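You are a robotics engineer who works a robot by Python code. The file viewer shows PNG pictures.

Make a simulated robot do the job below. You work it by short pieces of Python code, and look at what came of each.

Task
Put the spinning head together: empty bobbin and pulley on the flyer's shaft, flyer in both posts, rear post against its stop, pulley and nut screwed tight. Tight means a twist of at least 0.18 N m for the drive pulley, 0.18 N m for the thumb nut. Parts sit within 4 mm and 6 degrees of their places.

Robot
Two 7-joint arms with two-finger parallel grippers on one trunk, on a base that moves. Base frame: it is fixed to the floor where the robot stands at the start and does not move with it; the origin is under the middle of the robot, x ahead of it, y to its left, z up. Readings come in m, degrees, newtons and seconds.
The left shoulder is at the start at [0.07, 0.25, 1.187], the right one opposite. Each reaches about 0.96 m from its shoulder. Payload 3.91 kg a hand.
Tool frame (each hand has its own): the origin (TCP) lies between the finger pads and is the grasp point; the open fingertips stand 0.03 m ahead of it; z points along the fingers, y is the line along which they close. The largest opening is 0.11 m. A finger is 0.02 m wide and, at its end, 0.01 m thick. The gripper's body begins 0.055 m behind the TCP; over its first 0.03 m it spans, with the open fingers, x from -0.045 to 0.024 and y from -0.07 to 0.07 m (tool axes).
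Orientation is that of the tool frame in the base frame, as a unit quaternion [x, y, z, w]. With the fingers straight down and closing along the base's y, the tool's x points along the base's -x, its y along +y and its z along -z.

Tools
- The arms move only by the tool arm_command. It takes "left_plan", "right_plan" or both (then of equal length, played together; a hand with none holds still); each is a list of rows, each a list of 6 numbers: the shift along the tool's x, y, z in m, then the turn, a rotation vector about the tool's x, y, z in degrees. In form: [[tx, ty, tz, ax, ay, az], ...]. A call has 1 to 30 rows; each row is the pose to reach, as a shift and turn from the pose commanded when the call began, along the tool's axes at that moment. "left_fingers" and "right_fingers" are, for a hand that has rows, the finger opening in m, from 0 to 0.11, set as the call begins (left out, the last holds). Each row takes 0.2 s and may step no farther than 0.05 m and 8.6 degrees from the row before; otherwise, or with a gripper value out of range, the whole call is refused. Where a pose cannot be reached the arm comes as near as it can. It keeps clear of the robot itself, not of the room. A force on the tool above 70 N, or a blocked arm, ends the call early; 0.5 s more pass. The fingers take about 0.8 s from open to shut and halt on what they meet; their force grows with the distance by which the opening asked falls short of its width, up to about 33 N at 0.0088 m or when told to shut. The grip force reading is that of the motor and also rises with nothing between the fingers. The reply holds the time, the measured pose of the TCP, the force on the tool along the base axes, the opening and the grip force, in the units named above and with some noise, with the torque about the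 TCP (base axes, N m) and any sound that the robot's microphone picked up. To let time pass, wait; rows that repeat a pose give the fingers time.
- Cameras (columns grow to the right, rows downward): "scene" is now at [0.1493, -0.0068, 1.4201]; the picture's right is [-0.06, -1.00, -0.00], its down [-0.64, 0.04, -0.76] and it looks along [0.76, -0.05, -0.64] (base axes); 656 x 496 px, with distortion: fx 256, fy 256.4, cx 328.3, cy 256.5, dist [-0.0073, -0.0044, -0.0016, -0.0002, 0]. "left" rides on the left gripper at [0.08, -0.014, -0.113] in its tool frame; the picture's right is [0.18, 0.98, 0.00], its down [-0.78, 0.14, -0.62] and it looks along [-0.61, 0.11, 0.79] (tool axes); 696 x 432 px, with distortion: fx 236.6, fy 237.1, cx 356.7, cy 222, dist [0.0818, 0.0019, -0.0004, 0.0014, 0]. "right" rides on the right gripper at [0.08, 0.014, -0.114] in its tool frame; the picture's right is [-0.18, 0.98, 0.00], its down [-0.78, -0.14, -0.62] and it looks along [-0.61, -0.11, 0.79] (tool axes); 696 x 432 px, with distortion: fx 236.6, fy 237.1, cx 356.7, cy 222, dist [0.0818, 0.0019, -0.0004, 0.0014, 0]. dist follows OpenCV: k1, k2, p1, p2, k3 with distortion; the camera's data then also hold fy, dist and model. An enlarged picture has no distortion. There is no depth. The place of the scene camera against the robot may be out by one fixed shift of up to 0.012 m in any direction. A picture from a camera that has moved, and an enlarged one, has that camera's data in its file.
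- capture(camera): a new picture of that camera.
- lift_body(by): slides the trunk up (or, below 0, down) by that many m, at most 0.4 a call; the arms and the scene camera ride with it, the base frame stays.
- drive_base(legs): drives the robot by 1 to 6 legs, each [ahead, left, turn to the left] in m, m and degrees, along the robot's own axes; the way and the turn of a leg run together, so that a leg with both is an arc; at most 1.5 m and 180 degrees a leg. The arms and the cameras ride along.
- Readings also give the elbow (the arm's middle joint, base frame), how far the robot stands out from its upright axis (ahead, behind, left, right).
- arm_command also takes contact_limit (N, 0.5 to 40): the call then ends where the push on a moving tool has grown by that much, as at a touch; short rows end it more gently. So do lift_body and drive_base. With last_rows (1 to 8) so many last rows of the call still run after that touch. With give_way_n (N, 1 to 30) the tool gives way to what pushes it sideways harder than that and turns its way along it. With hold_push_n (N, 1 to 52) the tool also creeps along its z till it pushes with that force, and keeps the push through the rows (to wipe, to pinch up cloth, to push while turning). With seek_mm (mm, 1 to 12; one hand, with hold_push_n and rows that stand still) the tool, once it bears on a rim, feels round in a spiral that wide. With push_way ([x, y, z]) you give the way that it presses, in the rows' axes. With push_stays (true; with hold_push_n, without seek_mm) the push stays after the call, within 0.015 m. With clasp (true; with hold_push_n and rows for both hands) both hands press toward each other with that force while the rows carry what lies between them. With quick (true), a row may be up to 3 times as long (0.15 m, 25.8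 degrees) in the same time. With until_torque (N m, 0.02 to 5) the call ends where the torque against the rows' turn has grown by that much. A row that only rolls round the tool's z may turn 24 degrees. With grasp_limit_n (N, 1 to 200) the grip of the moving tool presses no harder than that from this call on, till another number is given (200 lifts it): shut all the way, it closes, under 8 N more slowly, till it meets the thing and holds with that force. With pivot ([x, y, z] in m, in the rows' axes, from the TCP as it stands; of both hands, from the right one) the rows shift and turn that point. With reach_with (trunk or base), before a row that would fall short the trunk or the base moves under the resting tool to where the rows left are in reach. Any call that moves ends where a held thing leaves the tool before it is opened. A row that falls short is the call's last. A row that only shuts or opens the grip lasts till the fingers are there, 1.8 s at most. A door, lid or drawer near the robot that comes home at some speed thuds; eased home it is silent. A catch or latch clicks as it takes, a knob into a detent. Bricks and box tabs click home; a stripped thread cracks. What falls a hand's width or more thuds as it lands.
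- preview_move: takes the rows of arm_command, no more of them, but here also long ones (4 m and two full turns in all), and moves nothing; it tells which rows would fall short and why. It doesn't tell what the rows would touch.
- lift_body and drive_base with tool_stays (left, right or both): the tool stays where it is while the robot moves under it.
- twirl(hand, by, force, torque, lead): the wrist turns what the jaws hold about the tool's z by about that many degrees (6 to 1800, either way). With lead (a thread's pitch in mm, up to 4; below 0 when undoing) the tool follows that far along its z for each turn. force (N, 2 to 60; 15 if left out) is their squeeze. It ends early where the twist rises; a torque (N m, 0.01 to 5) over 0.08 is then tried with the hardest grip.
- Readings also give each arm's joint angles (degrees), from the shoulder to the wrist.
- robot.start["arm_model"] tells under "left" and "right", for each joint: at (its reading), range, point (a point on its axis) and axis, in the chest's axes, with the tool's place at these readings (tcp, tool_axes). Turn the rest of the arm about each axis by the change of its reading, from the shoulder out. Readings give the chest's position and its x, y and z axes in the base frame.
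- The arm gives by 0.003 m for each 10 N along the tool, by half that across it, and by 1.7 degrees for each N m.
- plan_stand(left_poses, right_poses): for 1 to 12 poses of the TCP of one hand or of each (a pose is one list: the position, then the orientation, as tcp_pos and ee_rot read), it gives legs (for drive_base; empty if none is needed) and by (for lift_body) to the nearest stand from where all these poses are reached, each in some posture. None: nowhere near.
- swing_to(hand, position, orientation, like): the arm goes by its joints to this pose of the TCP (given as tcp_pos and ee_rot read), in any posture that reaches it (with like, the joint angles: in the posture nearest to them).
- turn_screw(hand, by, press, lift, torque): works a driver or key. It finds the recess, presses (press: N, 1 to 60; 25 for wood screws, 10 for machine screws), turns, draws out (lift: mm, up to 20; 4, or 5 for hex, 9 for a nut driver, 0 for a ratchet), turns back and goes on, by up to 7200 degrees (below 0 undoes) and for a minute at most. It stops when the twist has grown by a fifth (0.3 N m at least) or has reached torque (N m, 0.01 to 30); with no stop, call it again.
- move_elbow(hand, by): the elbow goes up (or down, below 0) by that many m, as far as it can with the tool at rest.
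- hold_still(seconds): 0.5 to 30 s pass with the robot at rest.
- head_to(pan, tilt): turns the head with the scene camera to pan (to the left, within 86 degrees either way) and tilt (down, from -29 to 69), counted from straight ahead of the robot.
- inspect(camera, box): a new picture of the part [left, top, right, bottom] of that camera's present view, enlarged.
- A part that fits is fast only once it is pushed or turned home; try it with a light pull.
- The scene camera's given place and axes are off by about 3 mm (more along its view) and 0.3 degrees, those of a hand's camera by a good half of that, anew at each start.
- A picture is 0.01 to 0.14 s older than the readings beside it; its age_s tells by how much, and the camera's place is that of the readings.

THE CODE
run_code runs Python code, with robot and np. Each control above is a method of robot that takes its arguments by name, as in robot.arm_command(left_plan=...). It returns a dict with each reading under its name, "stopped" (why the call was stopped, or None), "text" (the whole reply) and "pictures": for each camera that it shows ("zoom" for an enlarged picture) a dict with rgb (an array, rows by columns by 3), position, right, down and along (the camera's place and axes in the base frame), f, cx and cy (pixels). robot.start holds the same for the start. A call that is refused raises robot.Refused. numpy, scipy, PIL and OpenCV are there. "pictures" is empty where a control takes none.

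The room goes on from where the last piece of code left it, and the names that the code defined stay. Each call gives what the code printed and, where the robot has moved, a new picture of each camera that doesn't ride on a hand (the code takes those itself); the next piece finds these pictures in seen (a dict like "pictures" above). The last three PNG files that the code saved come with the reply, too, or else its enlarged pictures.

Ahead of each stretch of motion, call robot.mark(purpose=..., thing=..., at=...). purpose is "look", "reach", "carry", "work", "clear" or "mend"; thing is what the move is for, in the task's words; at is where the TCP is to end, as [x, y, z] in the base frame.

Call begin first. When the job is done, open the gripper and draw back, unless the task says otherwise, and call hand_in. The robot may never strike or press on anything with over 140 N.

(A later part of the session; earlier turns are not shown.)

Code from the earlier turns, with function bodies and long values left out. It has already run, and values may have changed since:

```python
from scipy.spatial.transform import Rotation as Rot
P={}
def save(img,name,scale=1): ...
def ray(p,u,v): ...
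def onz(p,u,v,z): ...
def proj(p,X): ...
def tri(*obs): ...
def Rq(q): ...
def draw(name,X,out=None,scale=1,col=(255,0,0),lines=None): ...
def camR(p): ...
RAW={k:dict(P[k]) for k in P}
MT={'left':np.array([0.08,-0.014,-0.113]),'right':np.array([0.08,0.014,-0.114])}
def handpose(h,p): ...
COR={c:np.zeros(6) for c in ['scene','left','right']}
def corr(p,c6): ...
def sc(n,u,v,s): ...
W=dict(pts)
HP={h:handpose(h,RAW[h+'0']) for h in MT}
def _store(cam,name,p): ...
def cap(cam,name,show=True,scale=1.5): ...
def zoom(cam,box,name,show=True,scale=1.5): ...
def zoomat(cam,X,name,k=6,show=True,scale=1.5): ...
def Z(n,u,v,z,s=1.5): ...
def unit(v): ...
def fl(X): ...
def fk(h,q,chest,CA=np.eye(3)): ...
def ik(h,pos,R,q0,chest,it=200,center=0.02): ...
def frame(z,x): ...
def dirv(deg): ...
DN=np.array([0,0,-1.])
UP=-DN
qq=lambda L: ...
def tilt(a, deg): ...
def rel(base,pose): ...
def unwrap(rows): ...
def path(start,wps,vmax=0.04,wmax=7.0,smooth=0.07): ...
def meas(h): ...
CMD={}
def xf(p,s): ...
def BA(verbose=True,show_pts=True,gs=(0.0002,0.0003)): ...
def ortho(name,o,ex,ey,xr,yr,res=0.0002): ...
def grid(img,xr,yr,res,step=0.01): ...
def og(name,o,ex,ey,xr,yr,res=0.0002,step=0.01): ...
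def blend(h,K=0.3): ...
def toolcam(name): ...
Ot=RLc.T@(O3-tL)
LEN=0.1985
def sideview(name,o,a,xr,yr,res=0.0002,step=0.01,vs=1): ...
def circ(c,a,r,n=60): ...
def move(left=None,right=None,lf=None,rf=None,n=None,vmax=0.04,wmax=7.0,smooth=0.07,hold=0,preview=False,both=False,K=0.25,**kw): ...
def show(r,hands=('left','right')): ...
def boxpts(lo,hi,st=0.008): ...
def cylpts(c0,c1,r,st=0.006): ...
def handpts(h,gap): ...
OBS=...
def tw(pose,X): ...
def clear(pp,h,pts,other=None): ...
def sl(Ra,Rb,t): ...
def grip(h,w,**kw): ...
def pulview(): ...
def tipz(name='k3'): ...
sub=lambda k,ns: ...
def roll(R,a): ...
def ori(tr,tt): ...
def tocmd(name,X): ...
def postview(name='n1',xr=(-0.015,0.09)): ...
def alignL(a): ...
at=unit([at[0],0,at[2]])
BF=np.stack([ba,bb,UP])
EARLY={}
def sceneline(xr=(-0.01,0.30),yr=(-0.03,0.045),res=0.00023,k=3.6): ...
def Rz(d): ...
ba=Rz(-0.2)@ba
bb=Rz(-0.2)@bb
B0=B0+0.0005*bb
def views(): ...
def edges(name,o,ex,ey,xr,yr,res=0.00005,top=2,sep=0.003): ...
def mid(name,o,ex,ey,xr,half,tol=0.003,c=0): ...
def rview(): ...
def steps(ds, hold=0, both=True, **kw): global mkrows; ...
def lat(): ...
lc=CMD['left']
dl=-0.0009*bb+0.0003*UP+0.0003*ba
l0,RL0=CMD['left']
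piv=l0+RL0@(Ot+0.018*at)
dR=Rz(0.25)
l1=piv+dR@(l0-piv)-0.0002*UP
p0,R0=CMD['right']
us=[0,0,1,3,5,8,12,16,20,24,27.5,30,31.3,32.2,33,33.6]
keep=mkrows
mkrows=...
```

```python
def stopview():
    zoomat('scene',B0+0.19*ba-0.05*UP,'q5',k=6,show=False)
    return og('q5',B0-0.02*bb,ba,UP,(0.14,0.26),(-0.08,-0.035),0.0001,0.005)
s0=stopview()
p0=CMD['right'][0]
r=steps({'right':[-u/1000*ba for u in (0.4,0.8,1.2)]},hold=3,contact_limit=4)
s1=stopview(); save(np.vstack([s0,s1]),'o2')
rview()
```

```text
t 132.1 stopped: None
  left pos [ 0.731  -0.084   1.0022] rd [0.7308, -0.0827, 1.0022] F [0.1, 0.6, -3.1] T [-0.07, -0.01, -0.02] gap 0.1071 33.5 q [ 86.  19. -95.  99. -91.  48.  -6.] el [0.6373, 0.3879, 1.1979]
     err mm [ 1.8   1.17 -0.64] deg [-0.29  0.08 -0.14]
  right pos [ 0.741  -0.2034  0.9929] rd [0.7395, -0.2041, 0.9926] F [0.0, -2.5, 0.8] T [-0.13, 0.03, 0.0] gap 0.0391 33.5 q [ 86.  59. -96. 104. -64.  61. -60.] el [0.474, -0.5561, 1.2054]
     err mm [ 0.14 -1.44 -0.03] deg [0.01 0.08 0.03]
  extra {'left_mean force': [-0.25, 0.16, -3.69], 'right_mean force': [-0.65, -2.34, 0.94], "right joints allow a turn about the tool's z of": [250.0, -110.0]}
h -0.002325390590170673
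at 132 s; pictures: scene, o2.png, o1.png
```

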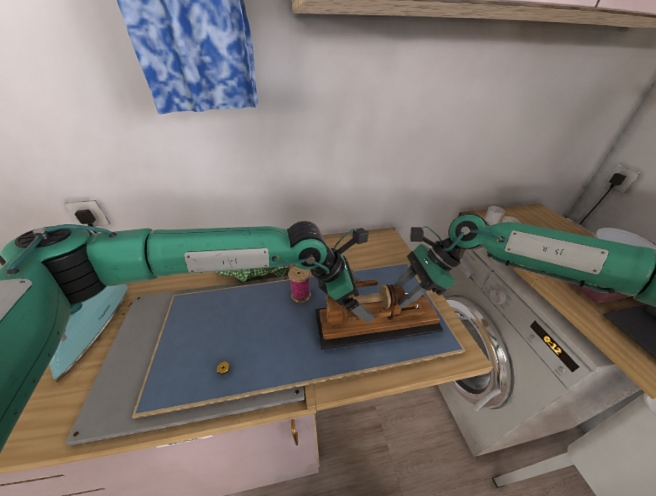

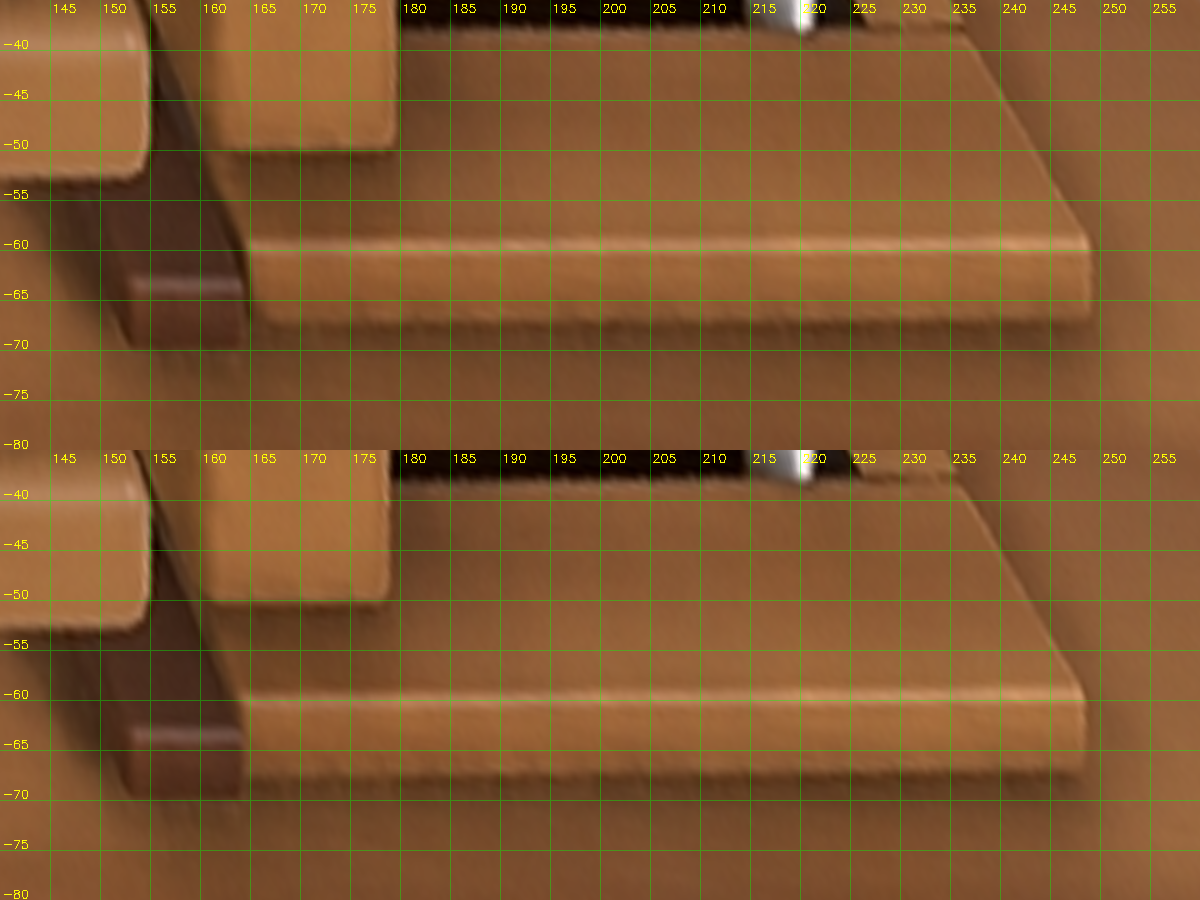

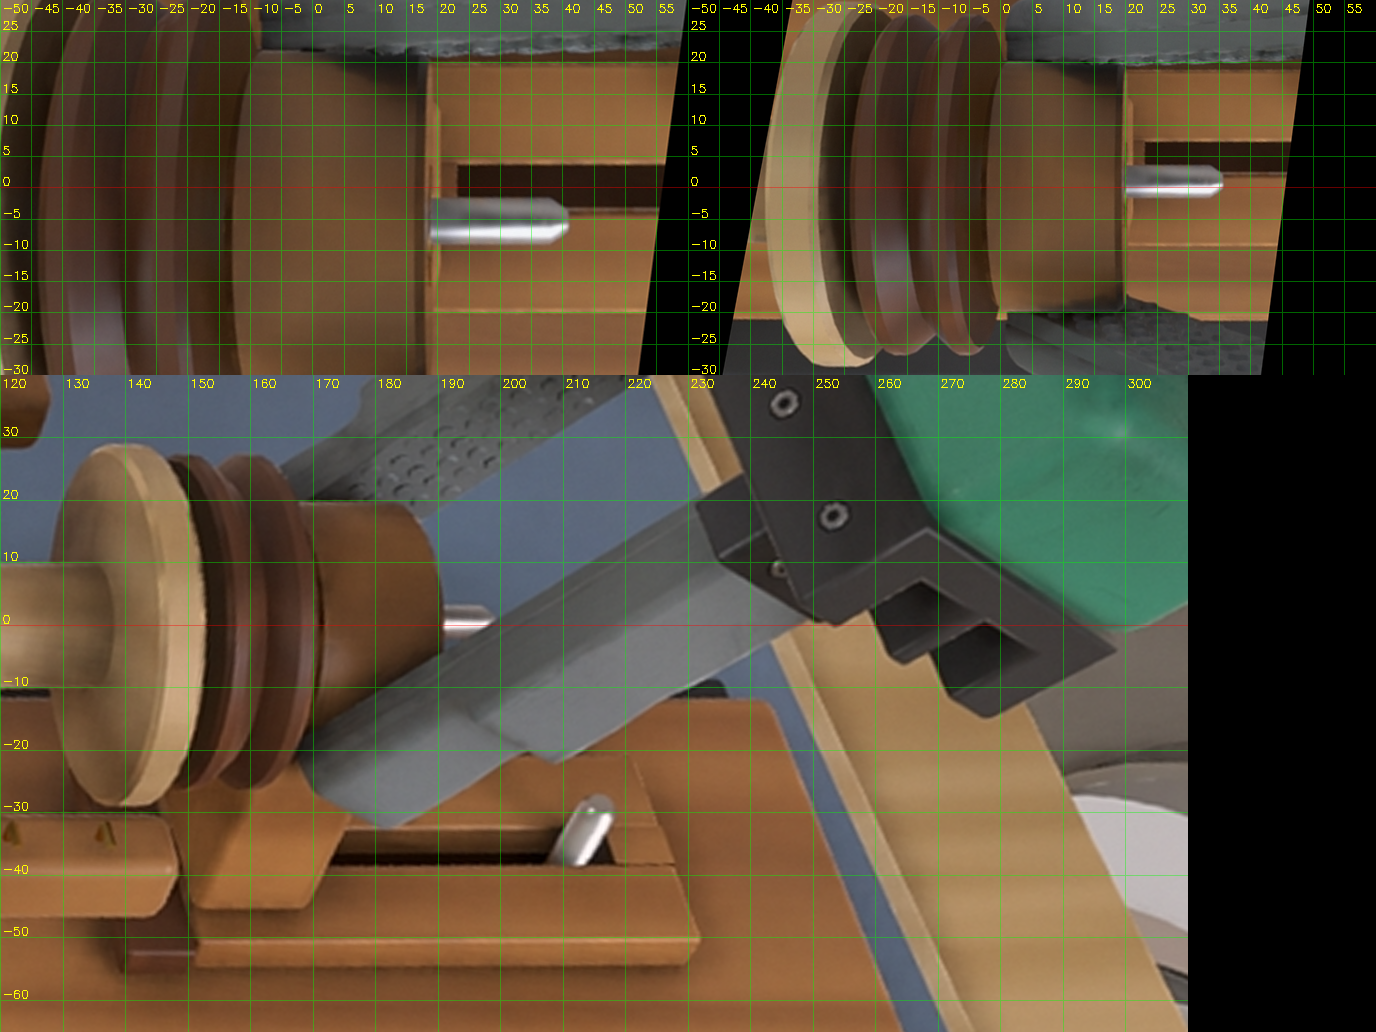

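```python
robot.mark(purpose='clear',thing='flyer and rear post',at=[float(v) for v in CMD['right'][0]])
r=robot.arm_command(left_plan=[[0]*6],right_plan=[[0]*6],left_fingers=0.11,right_fingers=0.052); show(r)
for h in MT: blend(h,0.4)
cap('left','u1',scale=1.5)
OBS['fly']=B0+np.vstack([cylpts([.036,0,0],[.136,0,0],.055),cylpts([.136,0,0],[.162,0,0],.029)])@BF
OBS['rear']=B0+np.vstack([cylpts([.164,0,0],[.184,0,0],.02,.003),cylpts([.184,0,0],[.2,0,0],.0025,.001),boxpts([.164,-.014,-.06],[.184,.014,0],.003)])@BF
NUT=tri(*W['nut'])[0]; RN=frame(DN,Rz(60)@-ba); gN=np.r_[NUT[:2],0.8812+0.03+0.002]
l0,RL0=CMD['left']; p0,R0=CMD['right']
Lw=[(l0-RL0[:,2]*0.05,RL0),(np.array([0.69,0.06,1.12]),RL0),(np.array([0.60,0.43,1.17]),Rz(25)@RL0)]
Rw=[(p0-R0[:,2]*0.035+[0,0,0.02],R0),(np.array([0.715,-0.19,1.10]),sl(R0,RN,0.25)),(np.array([0.645,0.02,1.09]),sl(R0,RN,0.7)),(gN+[0,-0.015,0.09],RN),(gN+[0,0,0.03],RN)]
pp=move(left=Lw,right=Rw,vmax=0.033,smooth=0.035,preview=True)
clear(pp,'right',handpts('right',0.052),handpts('left',0.11))
print([np.round(BF@(p-l0)*1000,1) for p,R in pp['left'][:3]])
```

```text
t 132.9 stopped: None
  left pos [ 0.7303 -0.0839  1.0025] rd [0.7303, -0.0822, 1.0024] F [-0.9, 1.0, 0.1] T [0.02, -0.04, 0.0] gap 0.1099 0.1 q [ 86.  19. -95.  99. -91.  48.  -6.] el [0.6373, 0.3879, 1.1979]
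     err mm [ 1.14  1.2  -0.33] deg [-0.24  0.15 -0.14]
  right pos [ 0.742  -0.2006  0.9925] rd [0.7398, -0.2019, 0.9927] F [-0.4, 1.3, -0.4] T [0.01, -0.02, -0.01] gap 0.0517 0.0 q [ 86.  59. -96. 103. -64.  61. -60.] el [0.4728, -0.553, 1.2083]
     err mm [ 1.12  1.35 -0.52] deg [0.09 0.13 0.04]
  extra {'left_mean force': [-0.18, 0.06, -1.22], 'right_mean force': [-0.1, -0.9, 0.48], "left joints allow a turn about the tool's z of": [160.0, -180.0], "right joints allow a turn about the tool's z of": [250.0, -110.0]}
left rows 21 max step 0.0289 1.88
right rows 21 max step 0.0314 6.28
every row is in reach
  full [215, 226, 229, 229, 222, 208, 192, 179, 168, 163, 162, 162, 162, 165, 173, 186, 196, 202, 202, 198, 197]
  front [134, 142, 141, 134, 123, 103, 84, 71, 67, 68, 78, 92, 101, 111, 125, 145, 161, 176, 184, 187, 189]
  base [61, 84, 106, 131, 145, 149, 152, 151, 151, 150, 149, 147, 142, 139, 142, 151, 165, 181, 191, 192, 188]
  fly [7, 20, 33, 33, 34, 33, 33, 32, 33, 50, 68, 84, 100, 119, 136, 151, 171, 192, 206, 213, 216]
  rear [6, 16, 32, 51, 66, 78, 97, 116, 137, 160, 184, 208, 226, 241, 260, 280, 303, 325, 339, 345, 348]
  mat [95, 123, 147, 167, 180, 182, 181, 179, 178, 177, 175, 170, 160, 147, 135, 123, 110, 96, 75, 47, 32]
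  other [74, 97, 107, 108, 104, 95, 89, 87, 86, 87, 89, 86, 73, 60, 50, 42, 41, 42, 50, 77, 94]
[array([-8.5, -0. , 11.6]), array([-26.5,  -0.9,  33.7]), array([-47.8,  -4.2,  52.1])]
at 133 s; pictures: scene, u1.png
```

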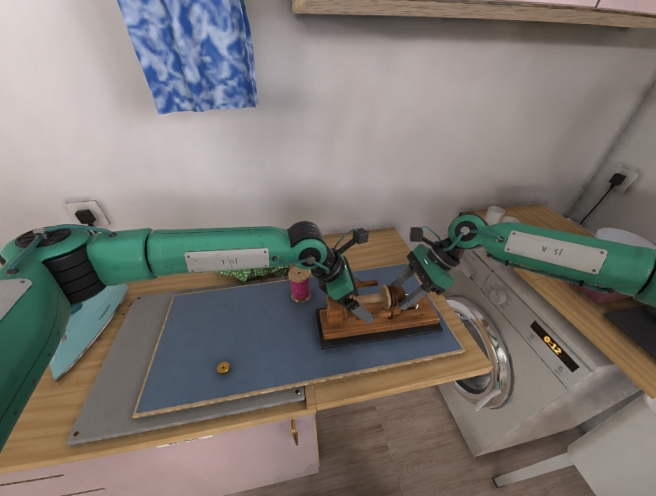

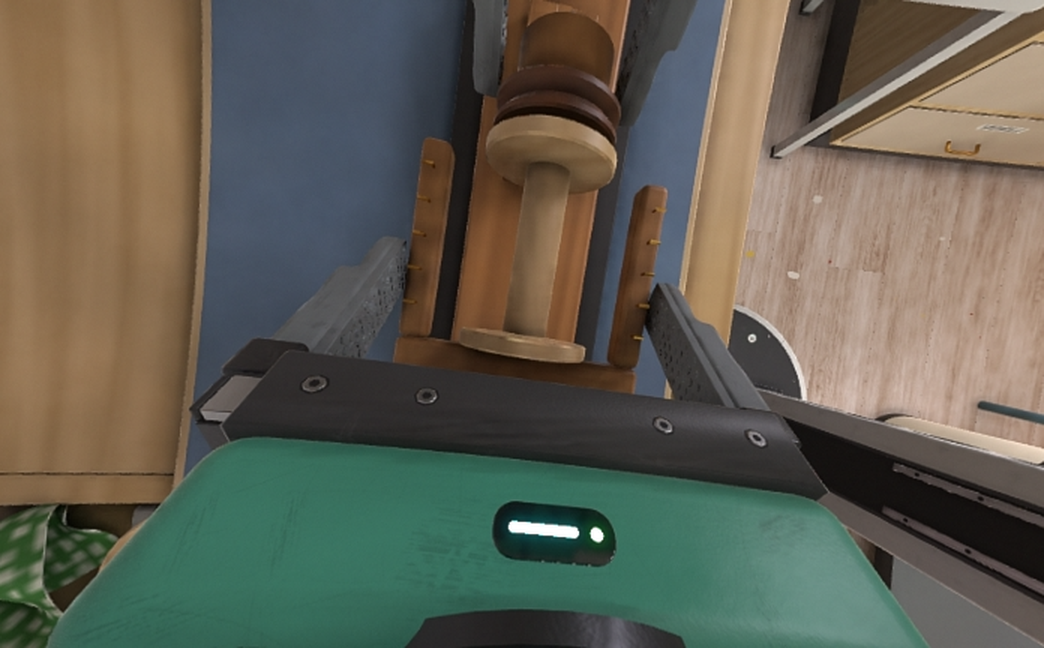

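```python
Lw=[(l0-RL0[:,2]*0.065+0.0008*bb,RL0),(np.array([0.69,0.06,1.12]),RL0),(np.array([0.60,0.44,1.17]),Rz(25)@RL0)]
EARLY['left']=3
pp=mkrows({'left':Lw,'right':Rw},n=24,vmax=0.033,smooth=0.035); clear(pp,'right',handpts('right',0.052),handpts('left',0.11))
robot.mark(purpose='reach',thing='thumb nut (right hand; the left hand draws back)',at=[float(v) for v in gN])
r=move(left=Lw,right=Rw,n=24,vmax=0.033,smooth=0.035,hold=1,K=0.4); EARLY.clear()
zoomat('right',NUT,'v1',k=4,scale=1.5)
zoomat('scene',B0+0.13*ba-0.02*UP,'v2',k=4,scale=1.5)
zoomat('scene',NUT+0.03*UP,'v3',k=5,scale=1)
```

```text
full [214, 224, 229, 229, 227, 219, 205, 192, 180, 170, 164, 162, 162, 162, 162, 165, 172, 182, 193, 199, 203, 202, 198, 197]
  front [133, 141, 143, 138, 131, 118, 100, 84, 72, 67, 67, 71, 83, 96, 102, 110, 123, 139, 156, 168, 179, 185, 187, 189]
  base [59, 80, 99, 120, 139, 147, 150, 152, 151, 151, 151, 149, 149, 146, 142, 139, 141, 148, 159, 173, 185, 192, 192, 188]
  fly [7, 17, 29, 32, 35, 33, 33, 33, 32, 32, 42, 61, 74, 87, 102, 119, 134, 146, 163, 181, 198, 208, 213, 216]
  rear [6, 13, 27, 43, 58, 69, 81, 97, 113, 132, 152, 172, 193, 213, 227, 241, 257, 274, 293, 313, 331, 340, 345, 348]
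  mat [94, 118, 139, 158, 174, 182, 182, 181, 180, 178, 177, 176, 174, 168, 158, 148, 137, 126, 115, 104, 91, 70, 45, 32]
  other [74, 97, 111, 117, 121, 120, 118, 118, 120, 123, 125, 129, 130, 124, 116, 111, 108, 108, 111, 115, 108, 97, 98, 102]
t 138.8 stopped: None
  left pos [0.6016 0.4433 1.1677] rd [0.6024, 0.4427, 1.1669] F [0.6, 0.3, -0.9] T [-0.01, -0.01, 0.0] gap 0.1099 0.0 q [ 97.  98. -80. 124. -62.  75. -34.] el [0.2147, 0.6762, 1.2261]
     err mm [ 1.65  3.29 -2.28] deg [-0.12 -0.38 -0.19]
  right pos [0.6297 0.2243 0.9422] rd [0.6283, 0.2251, 0.9432] F [0.0, -1.1, 0.3] T [0.01, 0.0, 0.01] gap 0.0517 0.0 q [  92.  -10. -106.   87.  -87.   74.  -59.] el [0.639, -0.1325, 1.2328]
     err mm [ 0.31 -2.13 -1.01] deg [ 0.08  0.04 -0.07]
  extra {"left joints allow a turn about the tool's z of": [140.0, -200.0], "right joints allow a turn about the tool's z of": [230.0, -110.0]}
at 139 s; pictures: scene, v1.png, v2.png, v3.png
```

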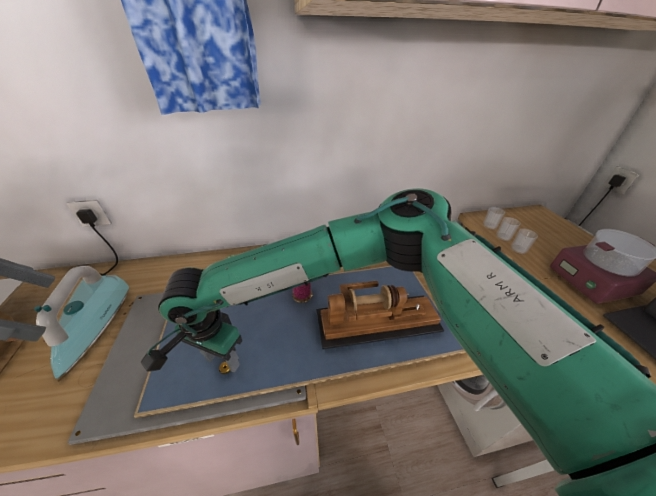

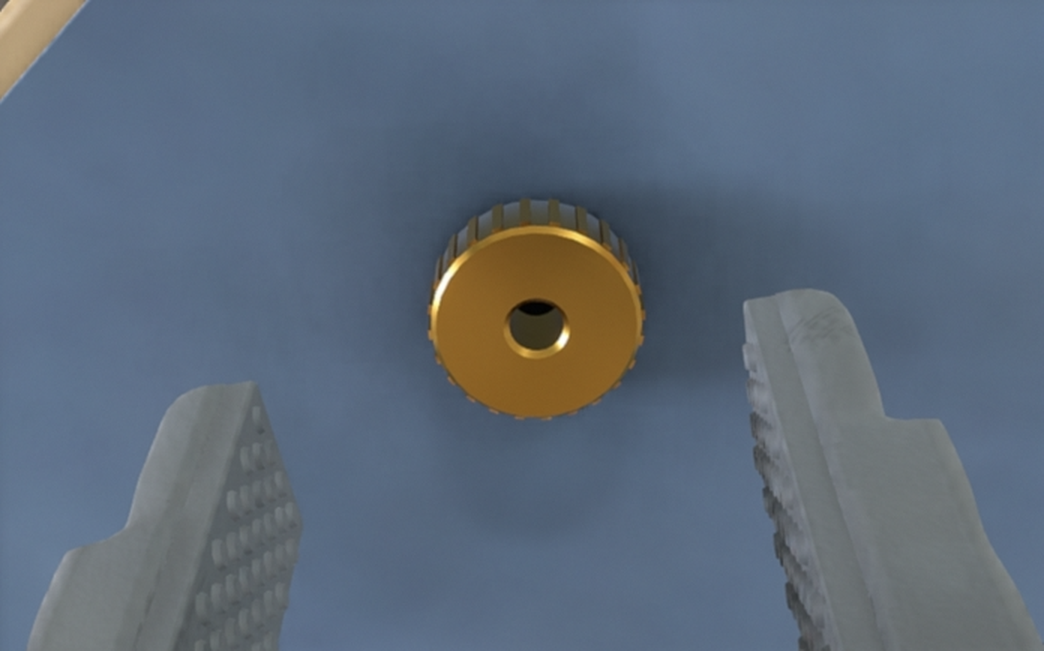

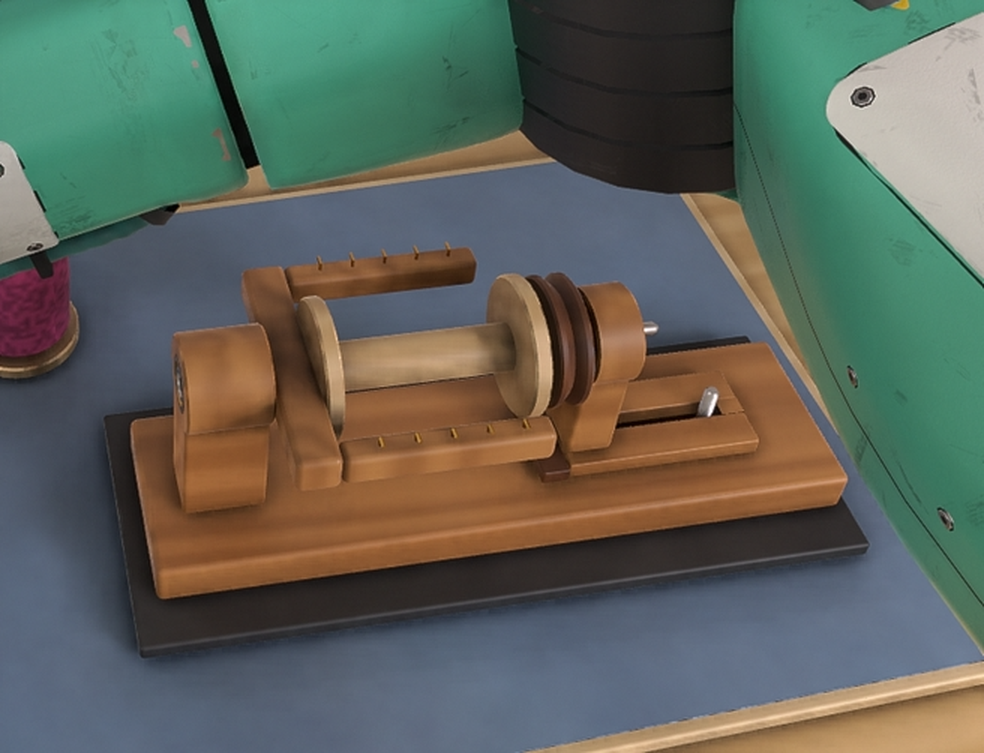

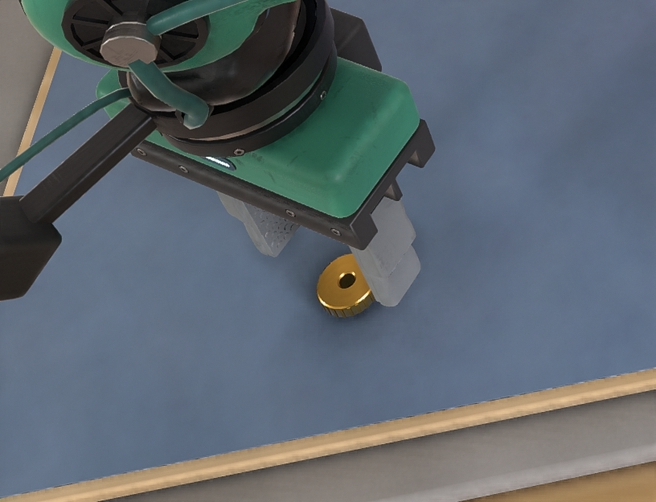

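```python
P['v1t']=toolcam('v1'); dz=CMD['right'][0][2]-0.8915
c=Z('v1t',537,328,dz); print(dz,c,np.linalg.norm(Z('v1t',428,322,dz+.001)-Z('v1t',647,322,dz+.001)))
p0,R0=CMD['right']; g=p0+R0@(c-[0,0,0.0215])
r=move(right=[(g+[0,0,0.012],RN),(g,RN)],n=6,rf=0.04,contact_limit=4,hold=1)
def nutview(name='j1',z=0.0215):
    zoom('right',[296,150,412,222],name,show=False); P[name+'t']=toolcam(name)
    return og(name+'t',np.array([0,0,z]),np.array([0,1.,0]),np.array([1.,0,0]),(-0.025,0.025),(-0.018,0.027),0.00008,0.005)
save(nutview(),'o1')
```

```text
0.051497710533330854 [-0.0002  0.0031  0.0515] 0.02706990374984593
t 140.5 stopped: None
  right pos [0.6307 0.2292 0.9131] rd [0.6308, 0.2287, 0.9129] F [-0.7, 0.4, -0.1] T [0.0, -0.01, -0.01] gap 0.04 0.2 q [  90.  -11. -108.   84.  -89.   72.  -60.] el [0.6391, -0.1271, 1.2178]
     err mm [0.02 0.77 0.11] deg [-0.01  0.08 -0.05]
  extra {"right joints allow a turn about the tool's z of": [230.0, -110.0]}
at 141 s; pictures: scene, o1.png
```

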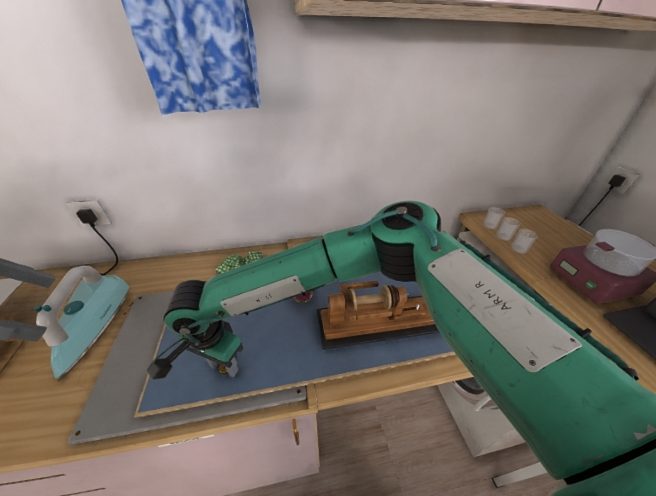

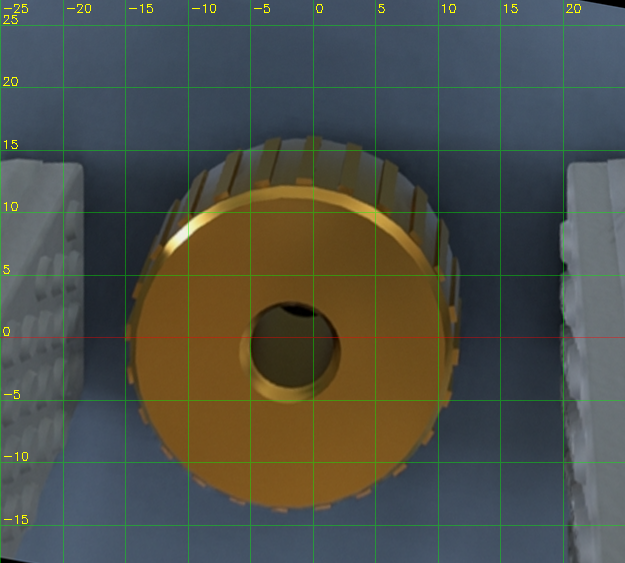

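```python
p0,R0=CMD['right']
r=move(right=[(p0+R0@[-0.0012,-0.0018,0],R0)],n=1,K=0.2)
grip('right',0.0)
save(nutview(),'o1')
STUD=B0+0.2335*ba+0.0007*bb; STUD[2]=0.9325
p0,R0=CMD['right']; pre=STUD+UP*(0.0315+0.012)
Rw=[(p0+[0,-0.003,0.06],R0),(np.array([0.635,0.03,1.06]),RN),(np.array([0.69,-0.22,1.065]),RN),(pre+[0,-0.004,0.05],RN),(pre,RN)]
pp=move(right=Rw,vmax=0.036,smooth=0.04,preview=True)
clear(pp,'right',handpts('right',0.027))
```

```text
t 141.0 stopped: None
  right pos [0.6315 0.2275 0.9124] rd [0.631, 0.2269, 0.9133] F [0.4, -0.5, -0.4] T [-0.01, 0.01, -0.01] gap 0.04 0.0 q [  90.  -11. -108.   85.  -89.   72.  -60.] el [0.6401, -0.1291, 1.2183]
     err mm [ 0.41  1.01 -0.6 ] deg [ 0.02  0.06 -0.17]
  extra {"right joints allow a turn about the tool's z of": [230.0, -110.0]}
t 141.6 stopped: None
  right pos [0.6316 0.2274 0.9124] rd [0.6311, 0.2269, 0.9132] F [0.1, 0.4, -0.1] T [-0.01, 0.04, 0.01] gap 0.0251 32.9 q [  90.  -11. -108.   85.  -89.   72.  -60.] el [0.6401, -0.1291, 1.2183]
     err mm [ 0.46  0.86 -0.59] deg [-0.05  0.12 -0.15]
  extra {'left_mean force': [0.12, 0.22, -0.04], 'right_mean force': [0.15, 0.0, 0.18], "right joints allow a turn about the tool's z of": [230.0, -110.0]}
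right rows 20 max step 0.0343 0.0
every row is in reach
  full [193, 195, 192, 186, 182, 174, 168, 166, 166, 168, 175, 187, 204, 224, 244, 256, 255, 246, 233, 227]
  front [187, 183, 170, 151, 136, 119, 98, 83, 71, 56, 52, 53, 71, 96, 122, 145, 151, 148, 138, 132]
  base [181, 189, 185, 162, 141, 126, 119, 120, 121, 119, 119, 120, 120, 118, 114, 103, 82, 59, 30, 16]
  fly [214, 208, 191, 166, 142, 123, 111, 84, 59, 39, 22, 16, 13, 11, 20, 33, 34, 39, 31, 23]
  rear [346, 341, 324, 299, 273, 250, 229, 210, 187, 155, 125, 97, 74, 59, 44, 33, 22, 11, 6, 3]
  mat [18, 49, 71, 86, 100, 114, 128, 141, 148, 149, 150, 151, 152, 152, 152, 147, 132, 111, 81, 65]
at 142 s; pictures: scene, o1.png
```

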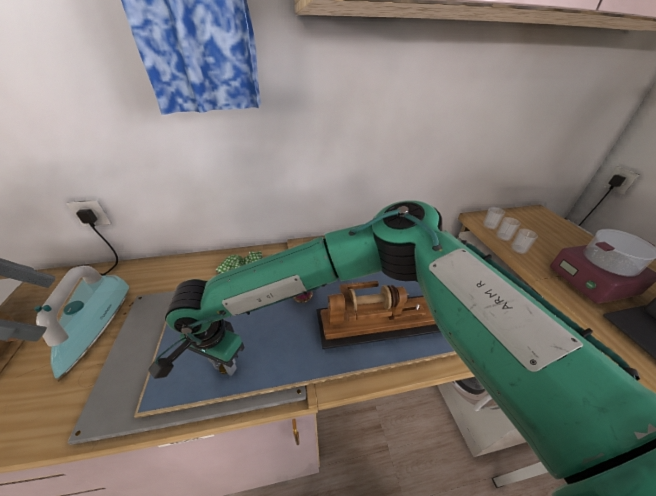

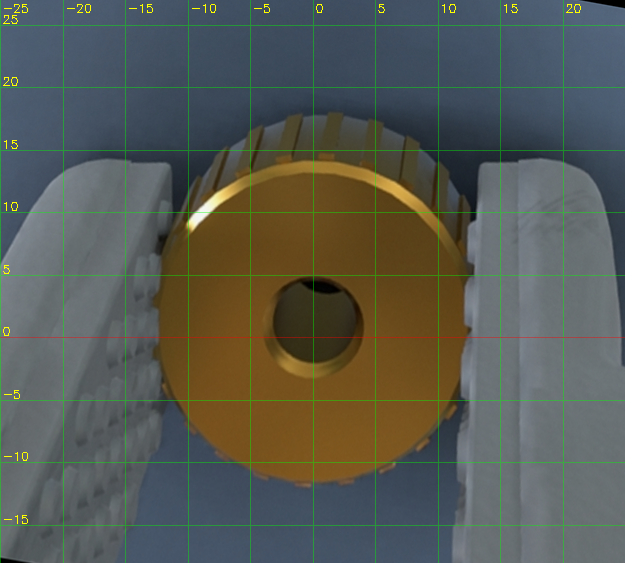

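```python
zoom('right',[250,140,470,290],'w1',show=False); P['w1t']=toolcam('w1')
a=og('w1t',np.array([0.0095,0,0]),np.array([0,1.,0]),np.array([0,0,-1.]),(-0.045,0.045),(-0.035,0.06),0.00016,0.005)
t,R=HP['left']; P['sfLx']=corr(RAW['sfL'],COR['scene'])
b=og('sfLx',t+R@[0.0,0,0],R[:,1]*-1,-R[:,2],(0.04,0.09),(-0.04,0.055),0.00016,0.005)
c=og('sfLx',t+R@[0.01,0,0],R[:,1]*-1,-R[:,2],(-0.09,-0.04),(-0.035,0.06),0.00016,0.005)
n=min(len(a),len(b),len(c)); save(np.hstack([a[:n],b[:n],c[:n]]),'o1')
```

```text
at 142 s; pictures: o1.png
```

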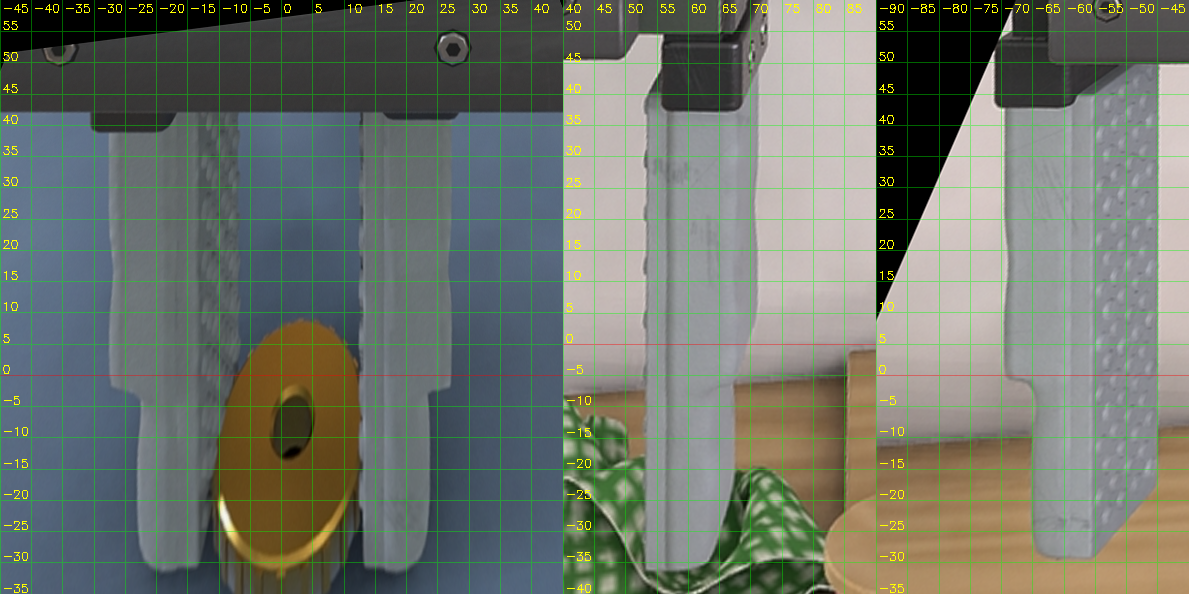

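```python
pre=STUD+UP*(0.0315+0.016)+0.001*ba
Rw=[(p0+[0,-0.003,0.06],R0),(np.array([0.63,0.03,1.06]),RN),(np.array([0.68,-0.225,1.075]),RN),(pre+[0,-0.006,0.05],RN),(pre,RN)]
robot.mark(purpose='carry',thing='thumb nut onto the stud',at=[float(v) for v in STUD+UP*0.025])
r=move(right=Rw,vmax=0.034,smooth=0.04,hold=2,K=0.4)
def studview():
    zoom('right',[280,105,430,215],'x1',show=False); P['x1t']=toolcam('x1')
    draw('x1t',[[0,0,z] for z in (0.0215,0.04,0.05,0.06,0.07)],scale=1.5,lines=[[[0,0,0.0215],[0,0,0.08]]])
    zoomat('scene',STUD+0.025*UP,'x2',k=6,show=False)
    v=STUD-P['x2']['position']; v[2]=0; e=unit(np.cross(v,UP))
    save(og('x2',STUD,e,UP,(-0.05,0.04),(-0.035,0.05),0.0001,0.005),'o1'); return e
e=studview(); print(e)
```

```text
t 146.3 stopped: None
  right pos [ 0.747  -0.2473  0.9796] rd [0.7476, -0.2487, 0.9794] F [-0.4, -0.7, -1.0] T [-0.02, 0.0, 0.05] gap 0.0251 33.5 q [  98.   52. -109.  106.  -89.   76. -102.] el [0.5139, -0.5254, 1.2545]
     err mm [ 2.13 -0.48 -0.42] deg [-0.07  0.15 -0.21]
  extra {'left_mean force': [0.0, 0.17, 0.16], 'right_mean force': [0.07, -0.07, -0.94], "right joints allow a turn about the tool's z of": [270.0, -70.0]}
[-0.5373 -0.8434 -0.    ]
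at 146 s; pictures: scene, x1t_d.png, o1.png
```

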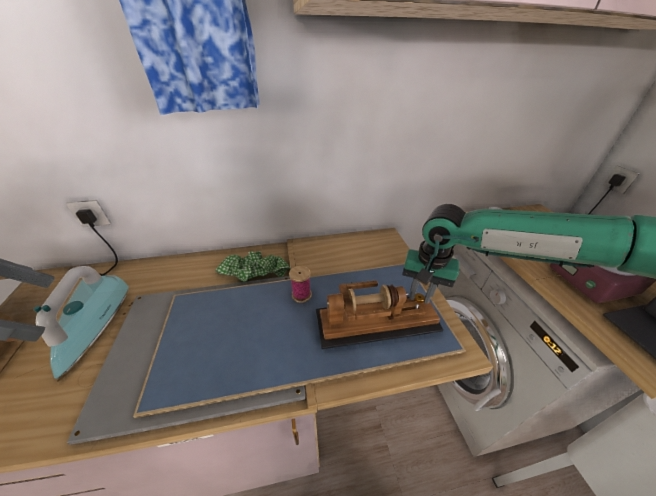

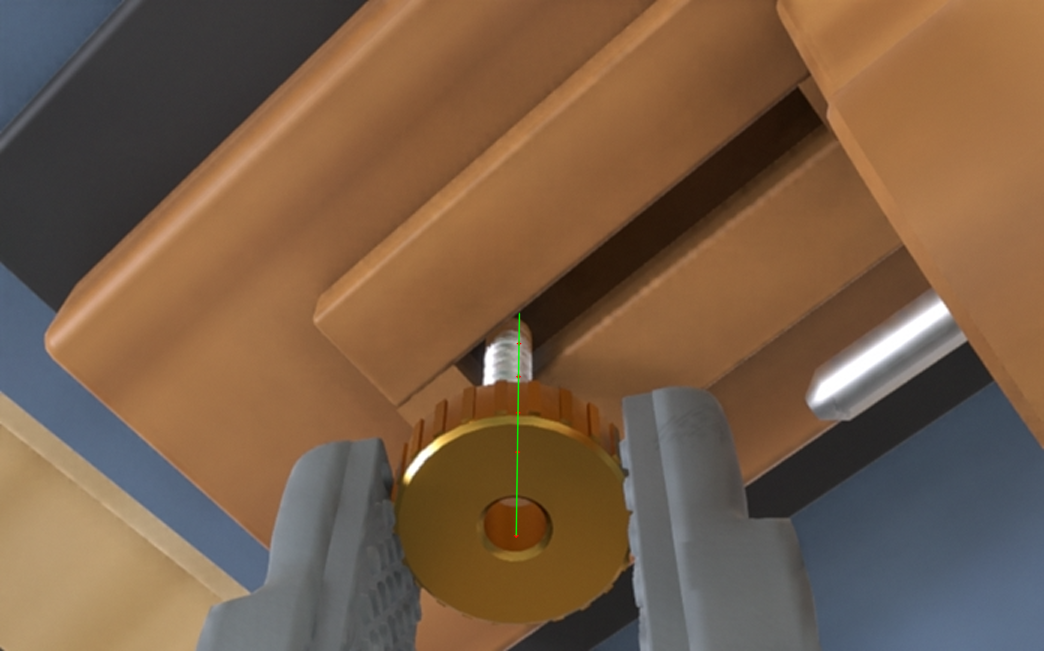

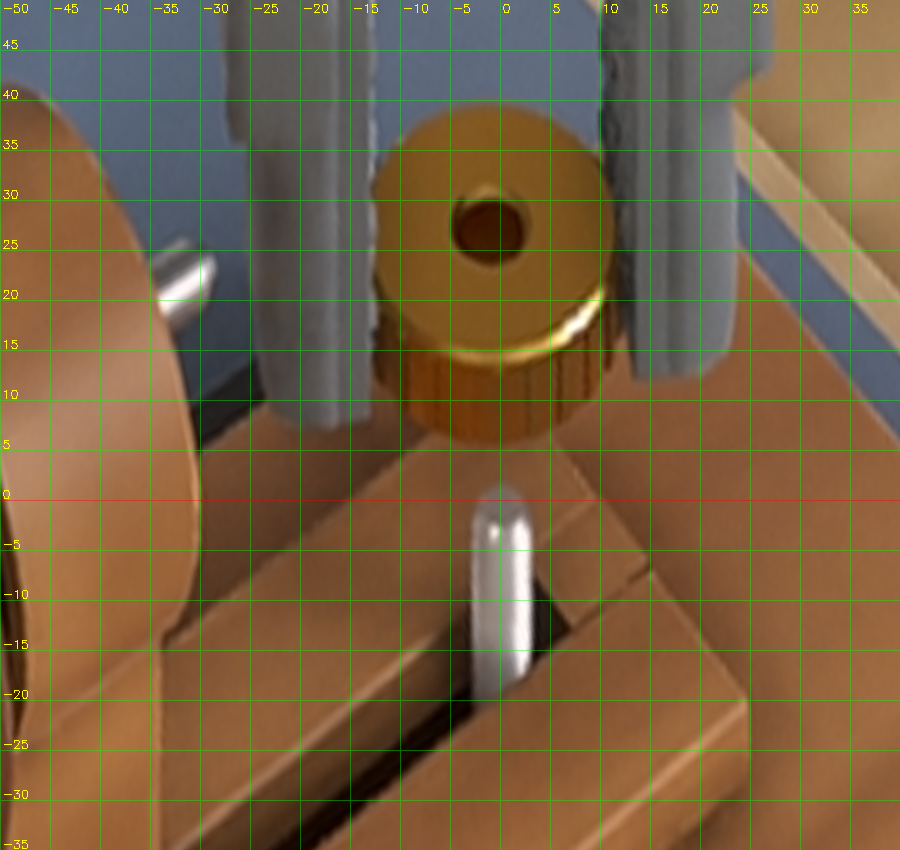

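```python
t,R=handpose('right',RAW['x1']); nutT=np.array([0.00085,0,0.0215]); nutW=t+R@nutT
def spx(a,b): return tuple(proj('x2',STUD+a/1000*e+b/1000*UP))
o,d=ray('x2',*spx(-1.0,27.6)); shift=nutW-(o+d*((nutW-o)@d)); print('shift',shift)
q=dict(P['x2']); q['position']=q['position']+shift; P['x2s']=q
res_={}
for nm,a,b in [('foot corner',(24.5,-20.5),(314,319)),('seam end near',(14.8,-6.7),(397,407)),('slot corner near',(7.2,-13.0),(455,364))]:
    X,er=tri(('x2s',)+spx(*a),sc('x1',*b,1.5)); res_[nm]=X; print(nm,R.T@(X-t),er,BF@(X-B0))
zf=np.mean([X[2] for X in res_.values()])
for hh in (0.011,0.012): print('stud top',hh,R.T@(onz('x2s',*spx(0.25,-0.5),zf+hh)-t))
o_=np.r_[nutW[:2],zf]
a=og('x1',o_,ba,bb,(-0.05,0.055),(-0.05,0.05),0.00016,0.005); b=og('x2s',o_,ba,bb,(-0.05,0.055),(-0.05,0.05),0.00016,0.005)
save(np.hstack([a,b]),'o1')
```

```text
shift [-0.0007 -0.001  -0.0001]
foot corner [ 0.0115 -0.024   0.0616] [0.0, 0.0] [ 0.2501 -0.0202 -0.0624]
seam end near [-0.0022 -0.0165  0.0614] [0.0, 0.0] [ 0.2506 -0.0047 -0.0623]
slot corner near [ 0.0022 -0.0079  0.0619] [0.0001, 0.0001] [ 0.241  -0.0041 -0.0628]
stud top 0.011 [ 0.0001 -0.0013  0.0506]
stud top 0.012 [ 0.0011 -0.0012  0.0496]
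at 146 s; pictures: o1.png
```

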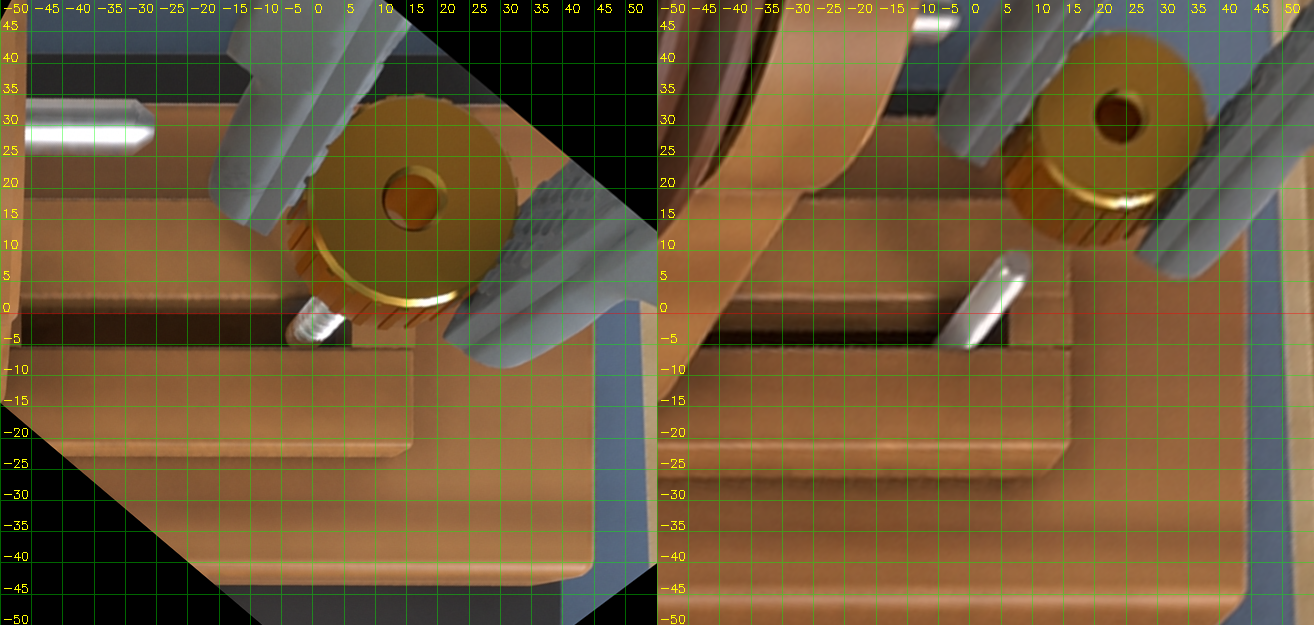

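```python
dxy=0.0007*ba-0.00115*bb
zs=[2,6,10,13.5,16,18,19.5,21,22.5,24,25,26,27,28,29]
z0=CMD['right'][0][2]
r=steps({'right':[dxy-z/1000*UP for z in zs]},contact_limit=2.5,both=False)
print(z0-CMD['right'][0][2])
e=studview()
```

```text
t 148.6 stopped: stopped in row 9 (right hand): the force on the tool changed by as much as was asked; the commanded pose now lies on the row's line, as far along as the tool got
  right pos [ 0.7447 -0.2482  0.962 ] rd [0.7453, -0.2492, 0.9617] F [0.4, 0.3, -0.8] T [-0.02, -0.02, 0.0] gap 0.0251 33.8 q [  96.   52. -109.  106.  -90.   75. -102.] el [0.5107, -0.5238, 1.2476]
     err mm [-0.01 -0.1   0.13] deg [-0.11  0.1  -0.16]
  extra {"right joints allow a turn about the tool's z of": [270.0, -70.0]}
0.017967382164529755
at 149 s; pictures: scene, x1t_d.png, o1.png
```

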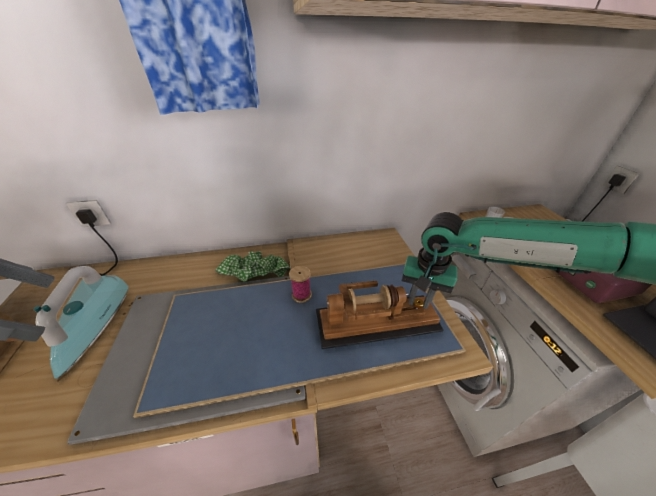

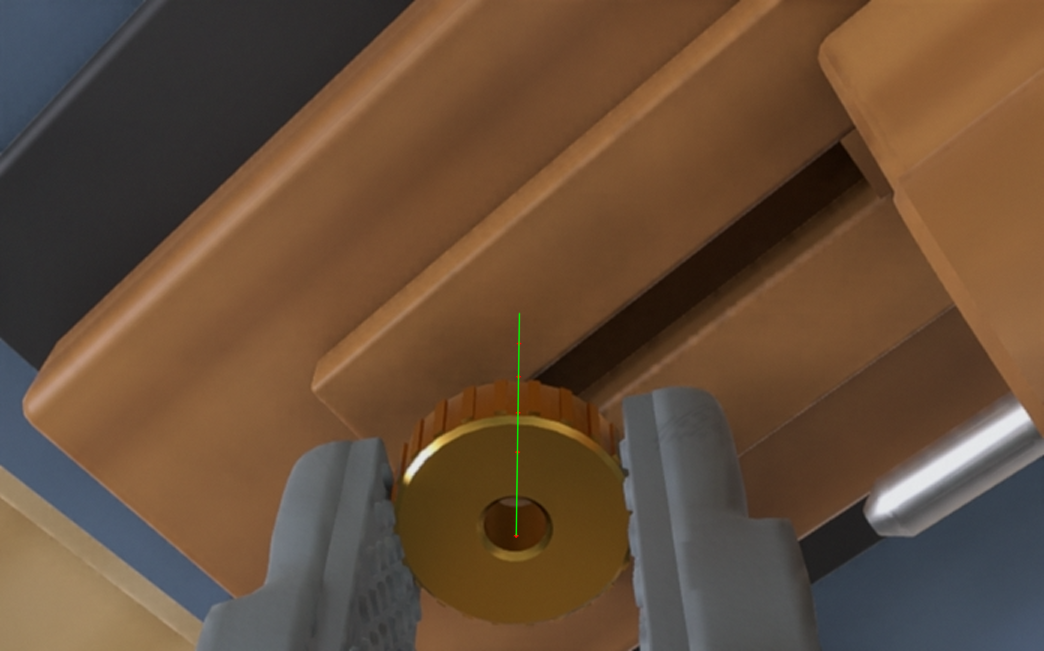

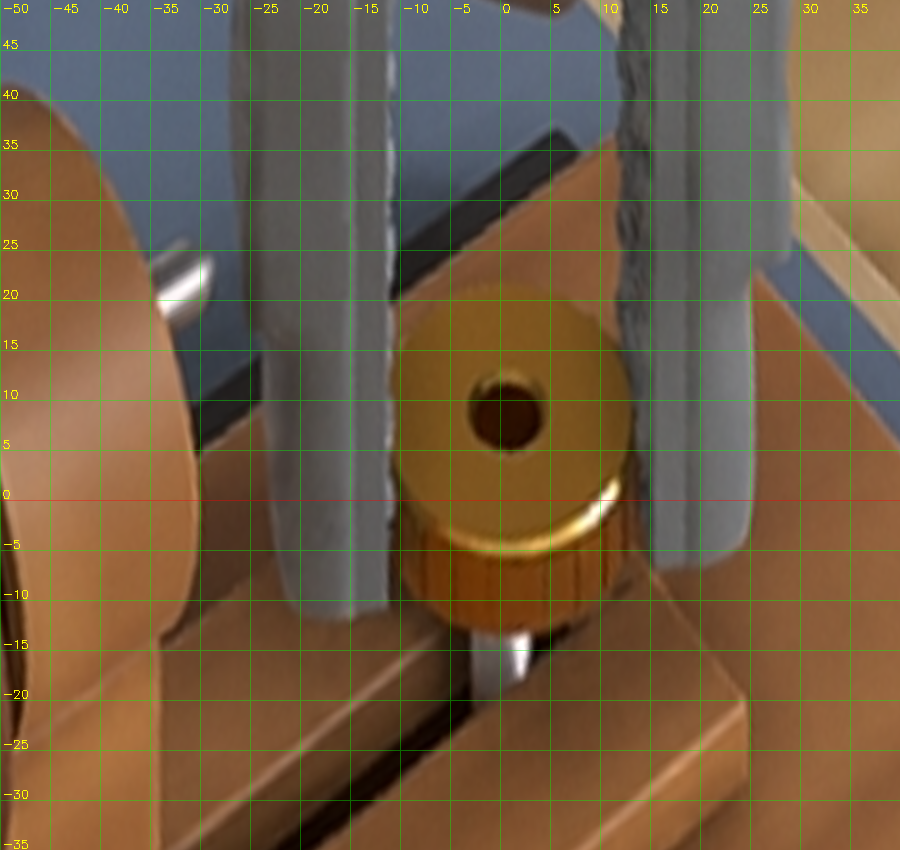

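```python
t,R=handpose('right',RAW['x1']); nutW=t+R@nutT
o,d=ray('x2',*spx(0.65,8.9)); shift=nutW-(o+d*((nutW-o)@d))
q=dict(P['x2']); q['position']=q['position']+shift; P['x2s']=q
X,er=tri(('x2s',)+spx(24.5,-20.5),sc('x1',311,387,1.5)); print(R.T@(X-t),er)
o_=np.r_[nutW[:2],X[2]]
a=og('x1',o_,ba,bb,(-0.05,0.03),(-0.03,0.03),0.00012,0.005); b=og('x2s',o_,ba,bb,(-0.05,0.03),(-0.03,0.03),0.00012,0.005)
save(np.hstack([a,b]),'o1')
print('tip',R.T@(tri(('x2s',)+spx(-29.2,23.6),sc('x1',868,517,1.5))[0]-t))
```

```text
[ 0.0107 -0.0224  0.0435] [0.0, 0.0]
tip [ 0.0199  0.0311 -0.0165]
at 149 s; pictures: o1.png
```

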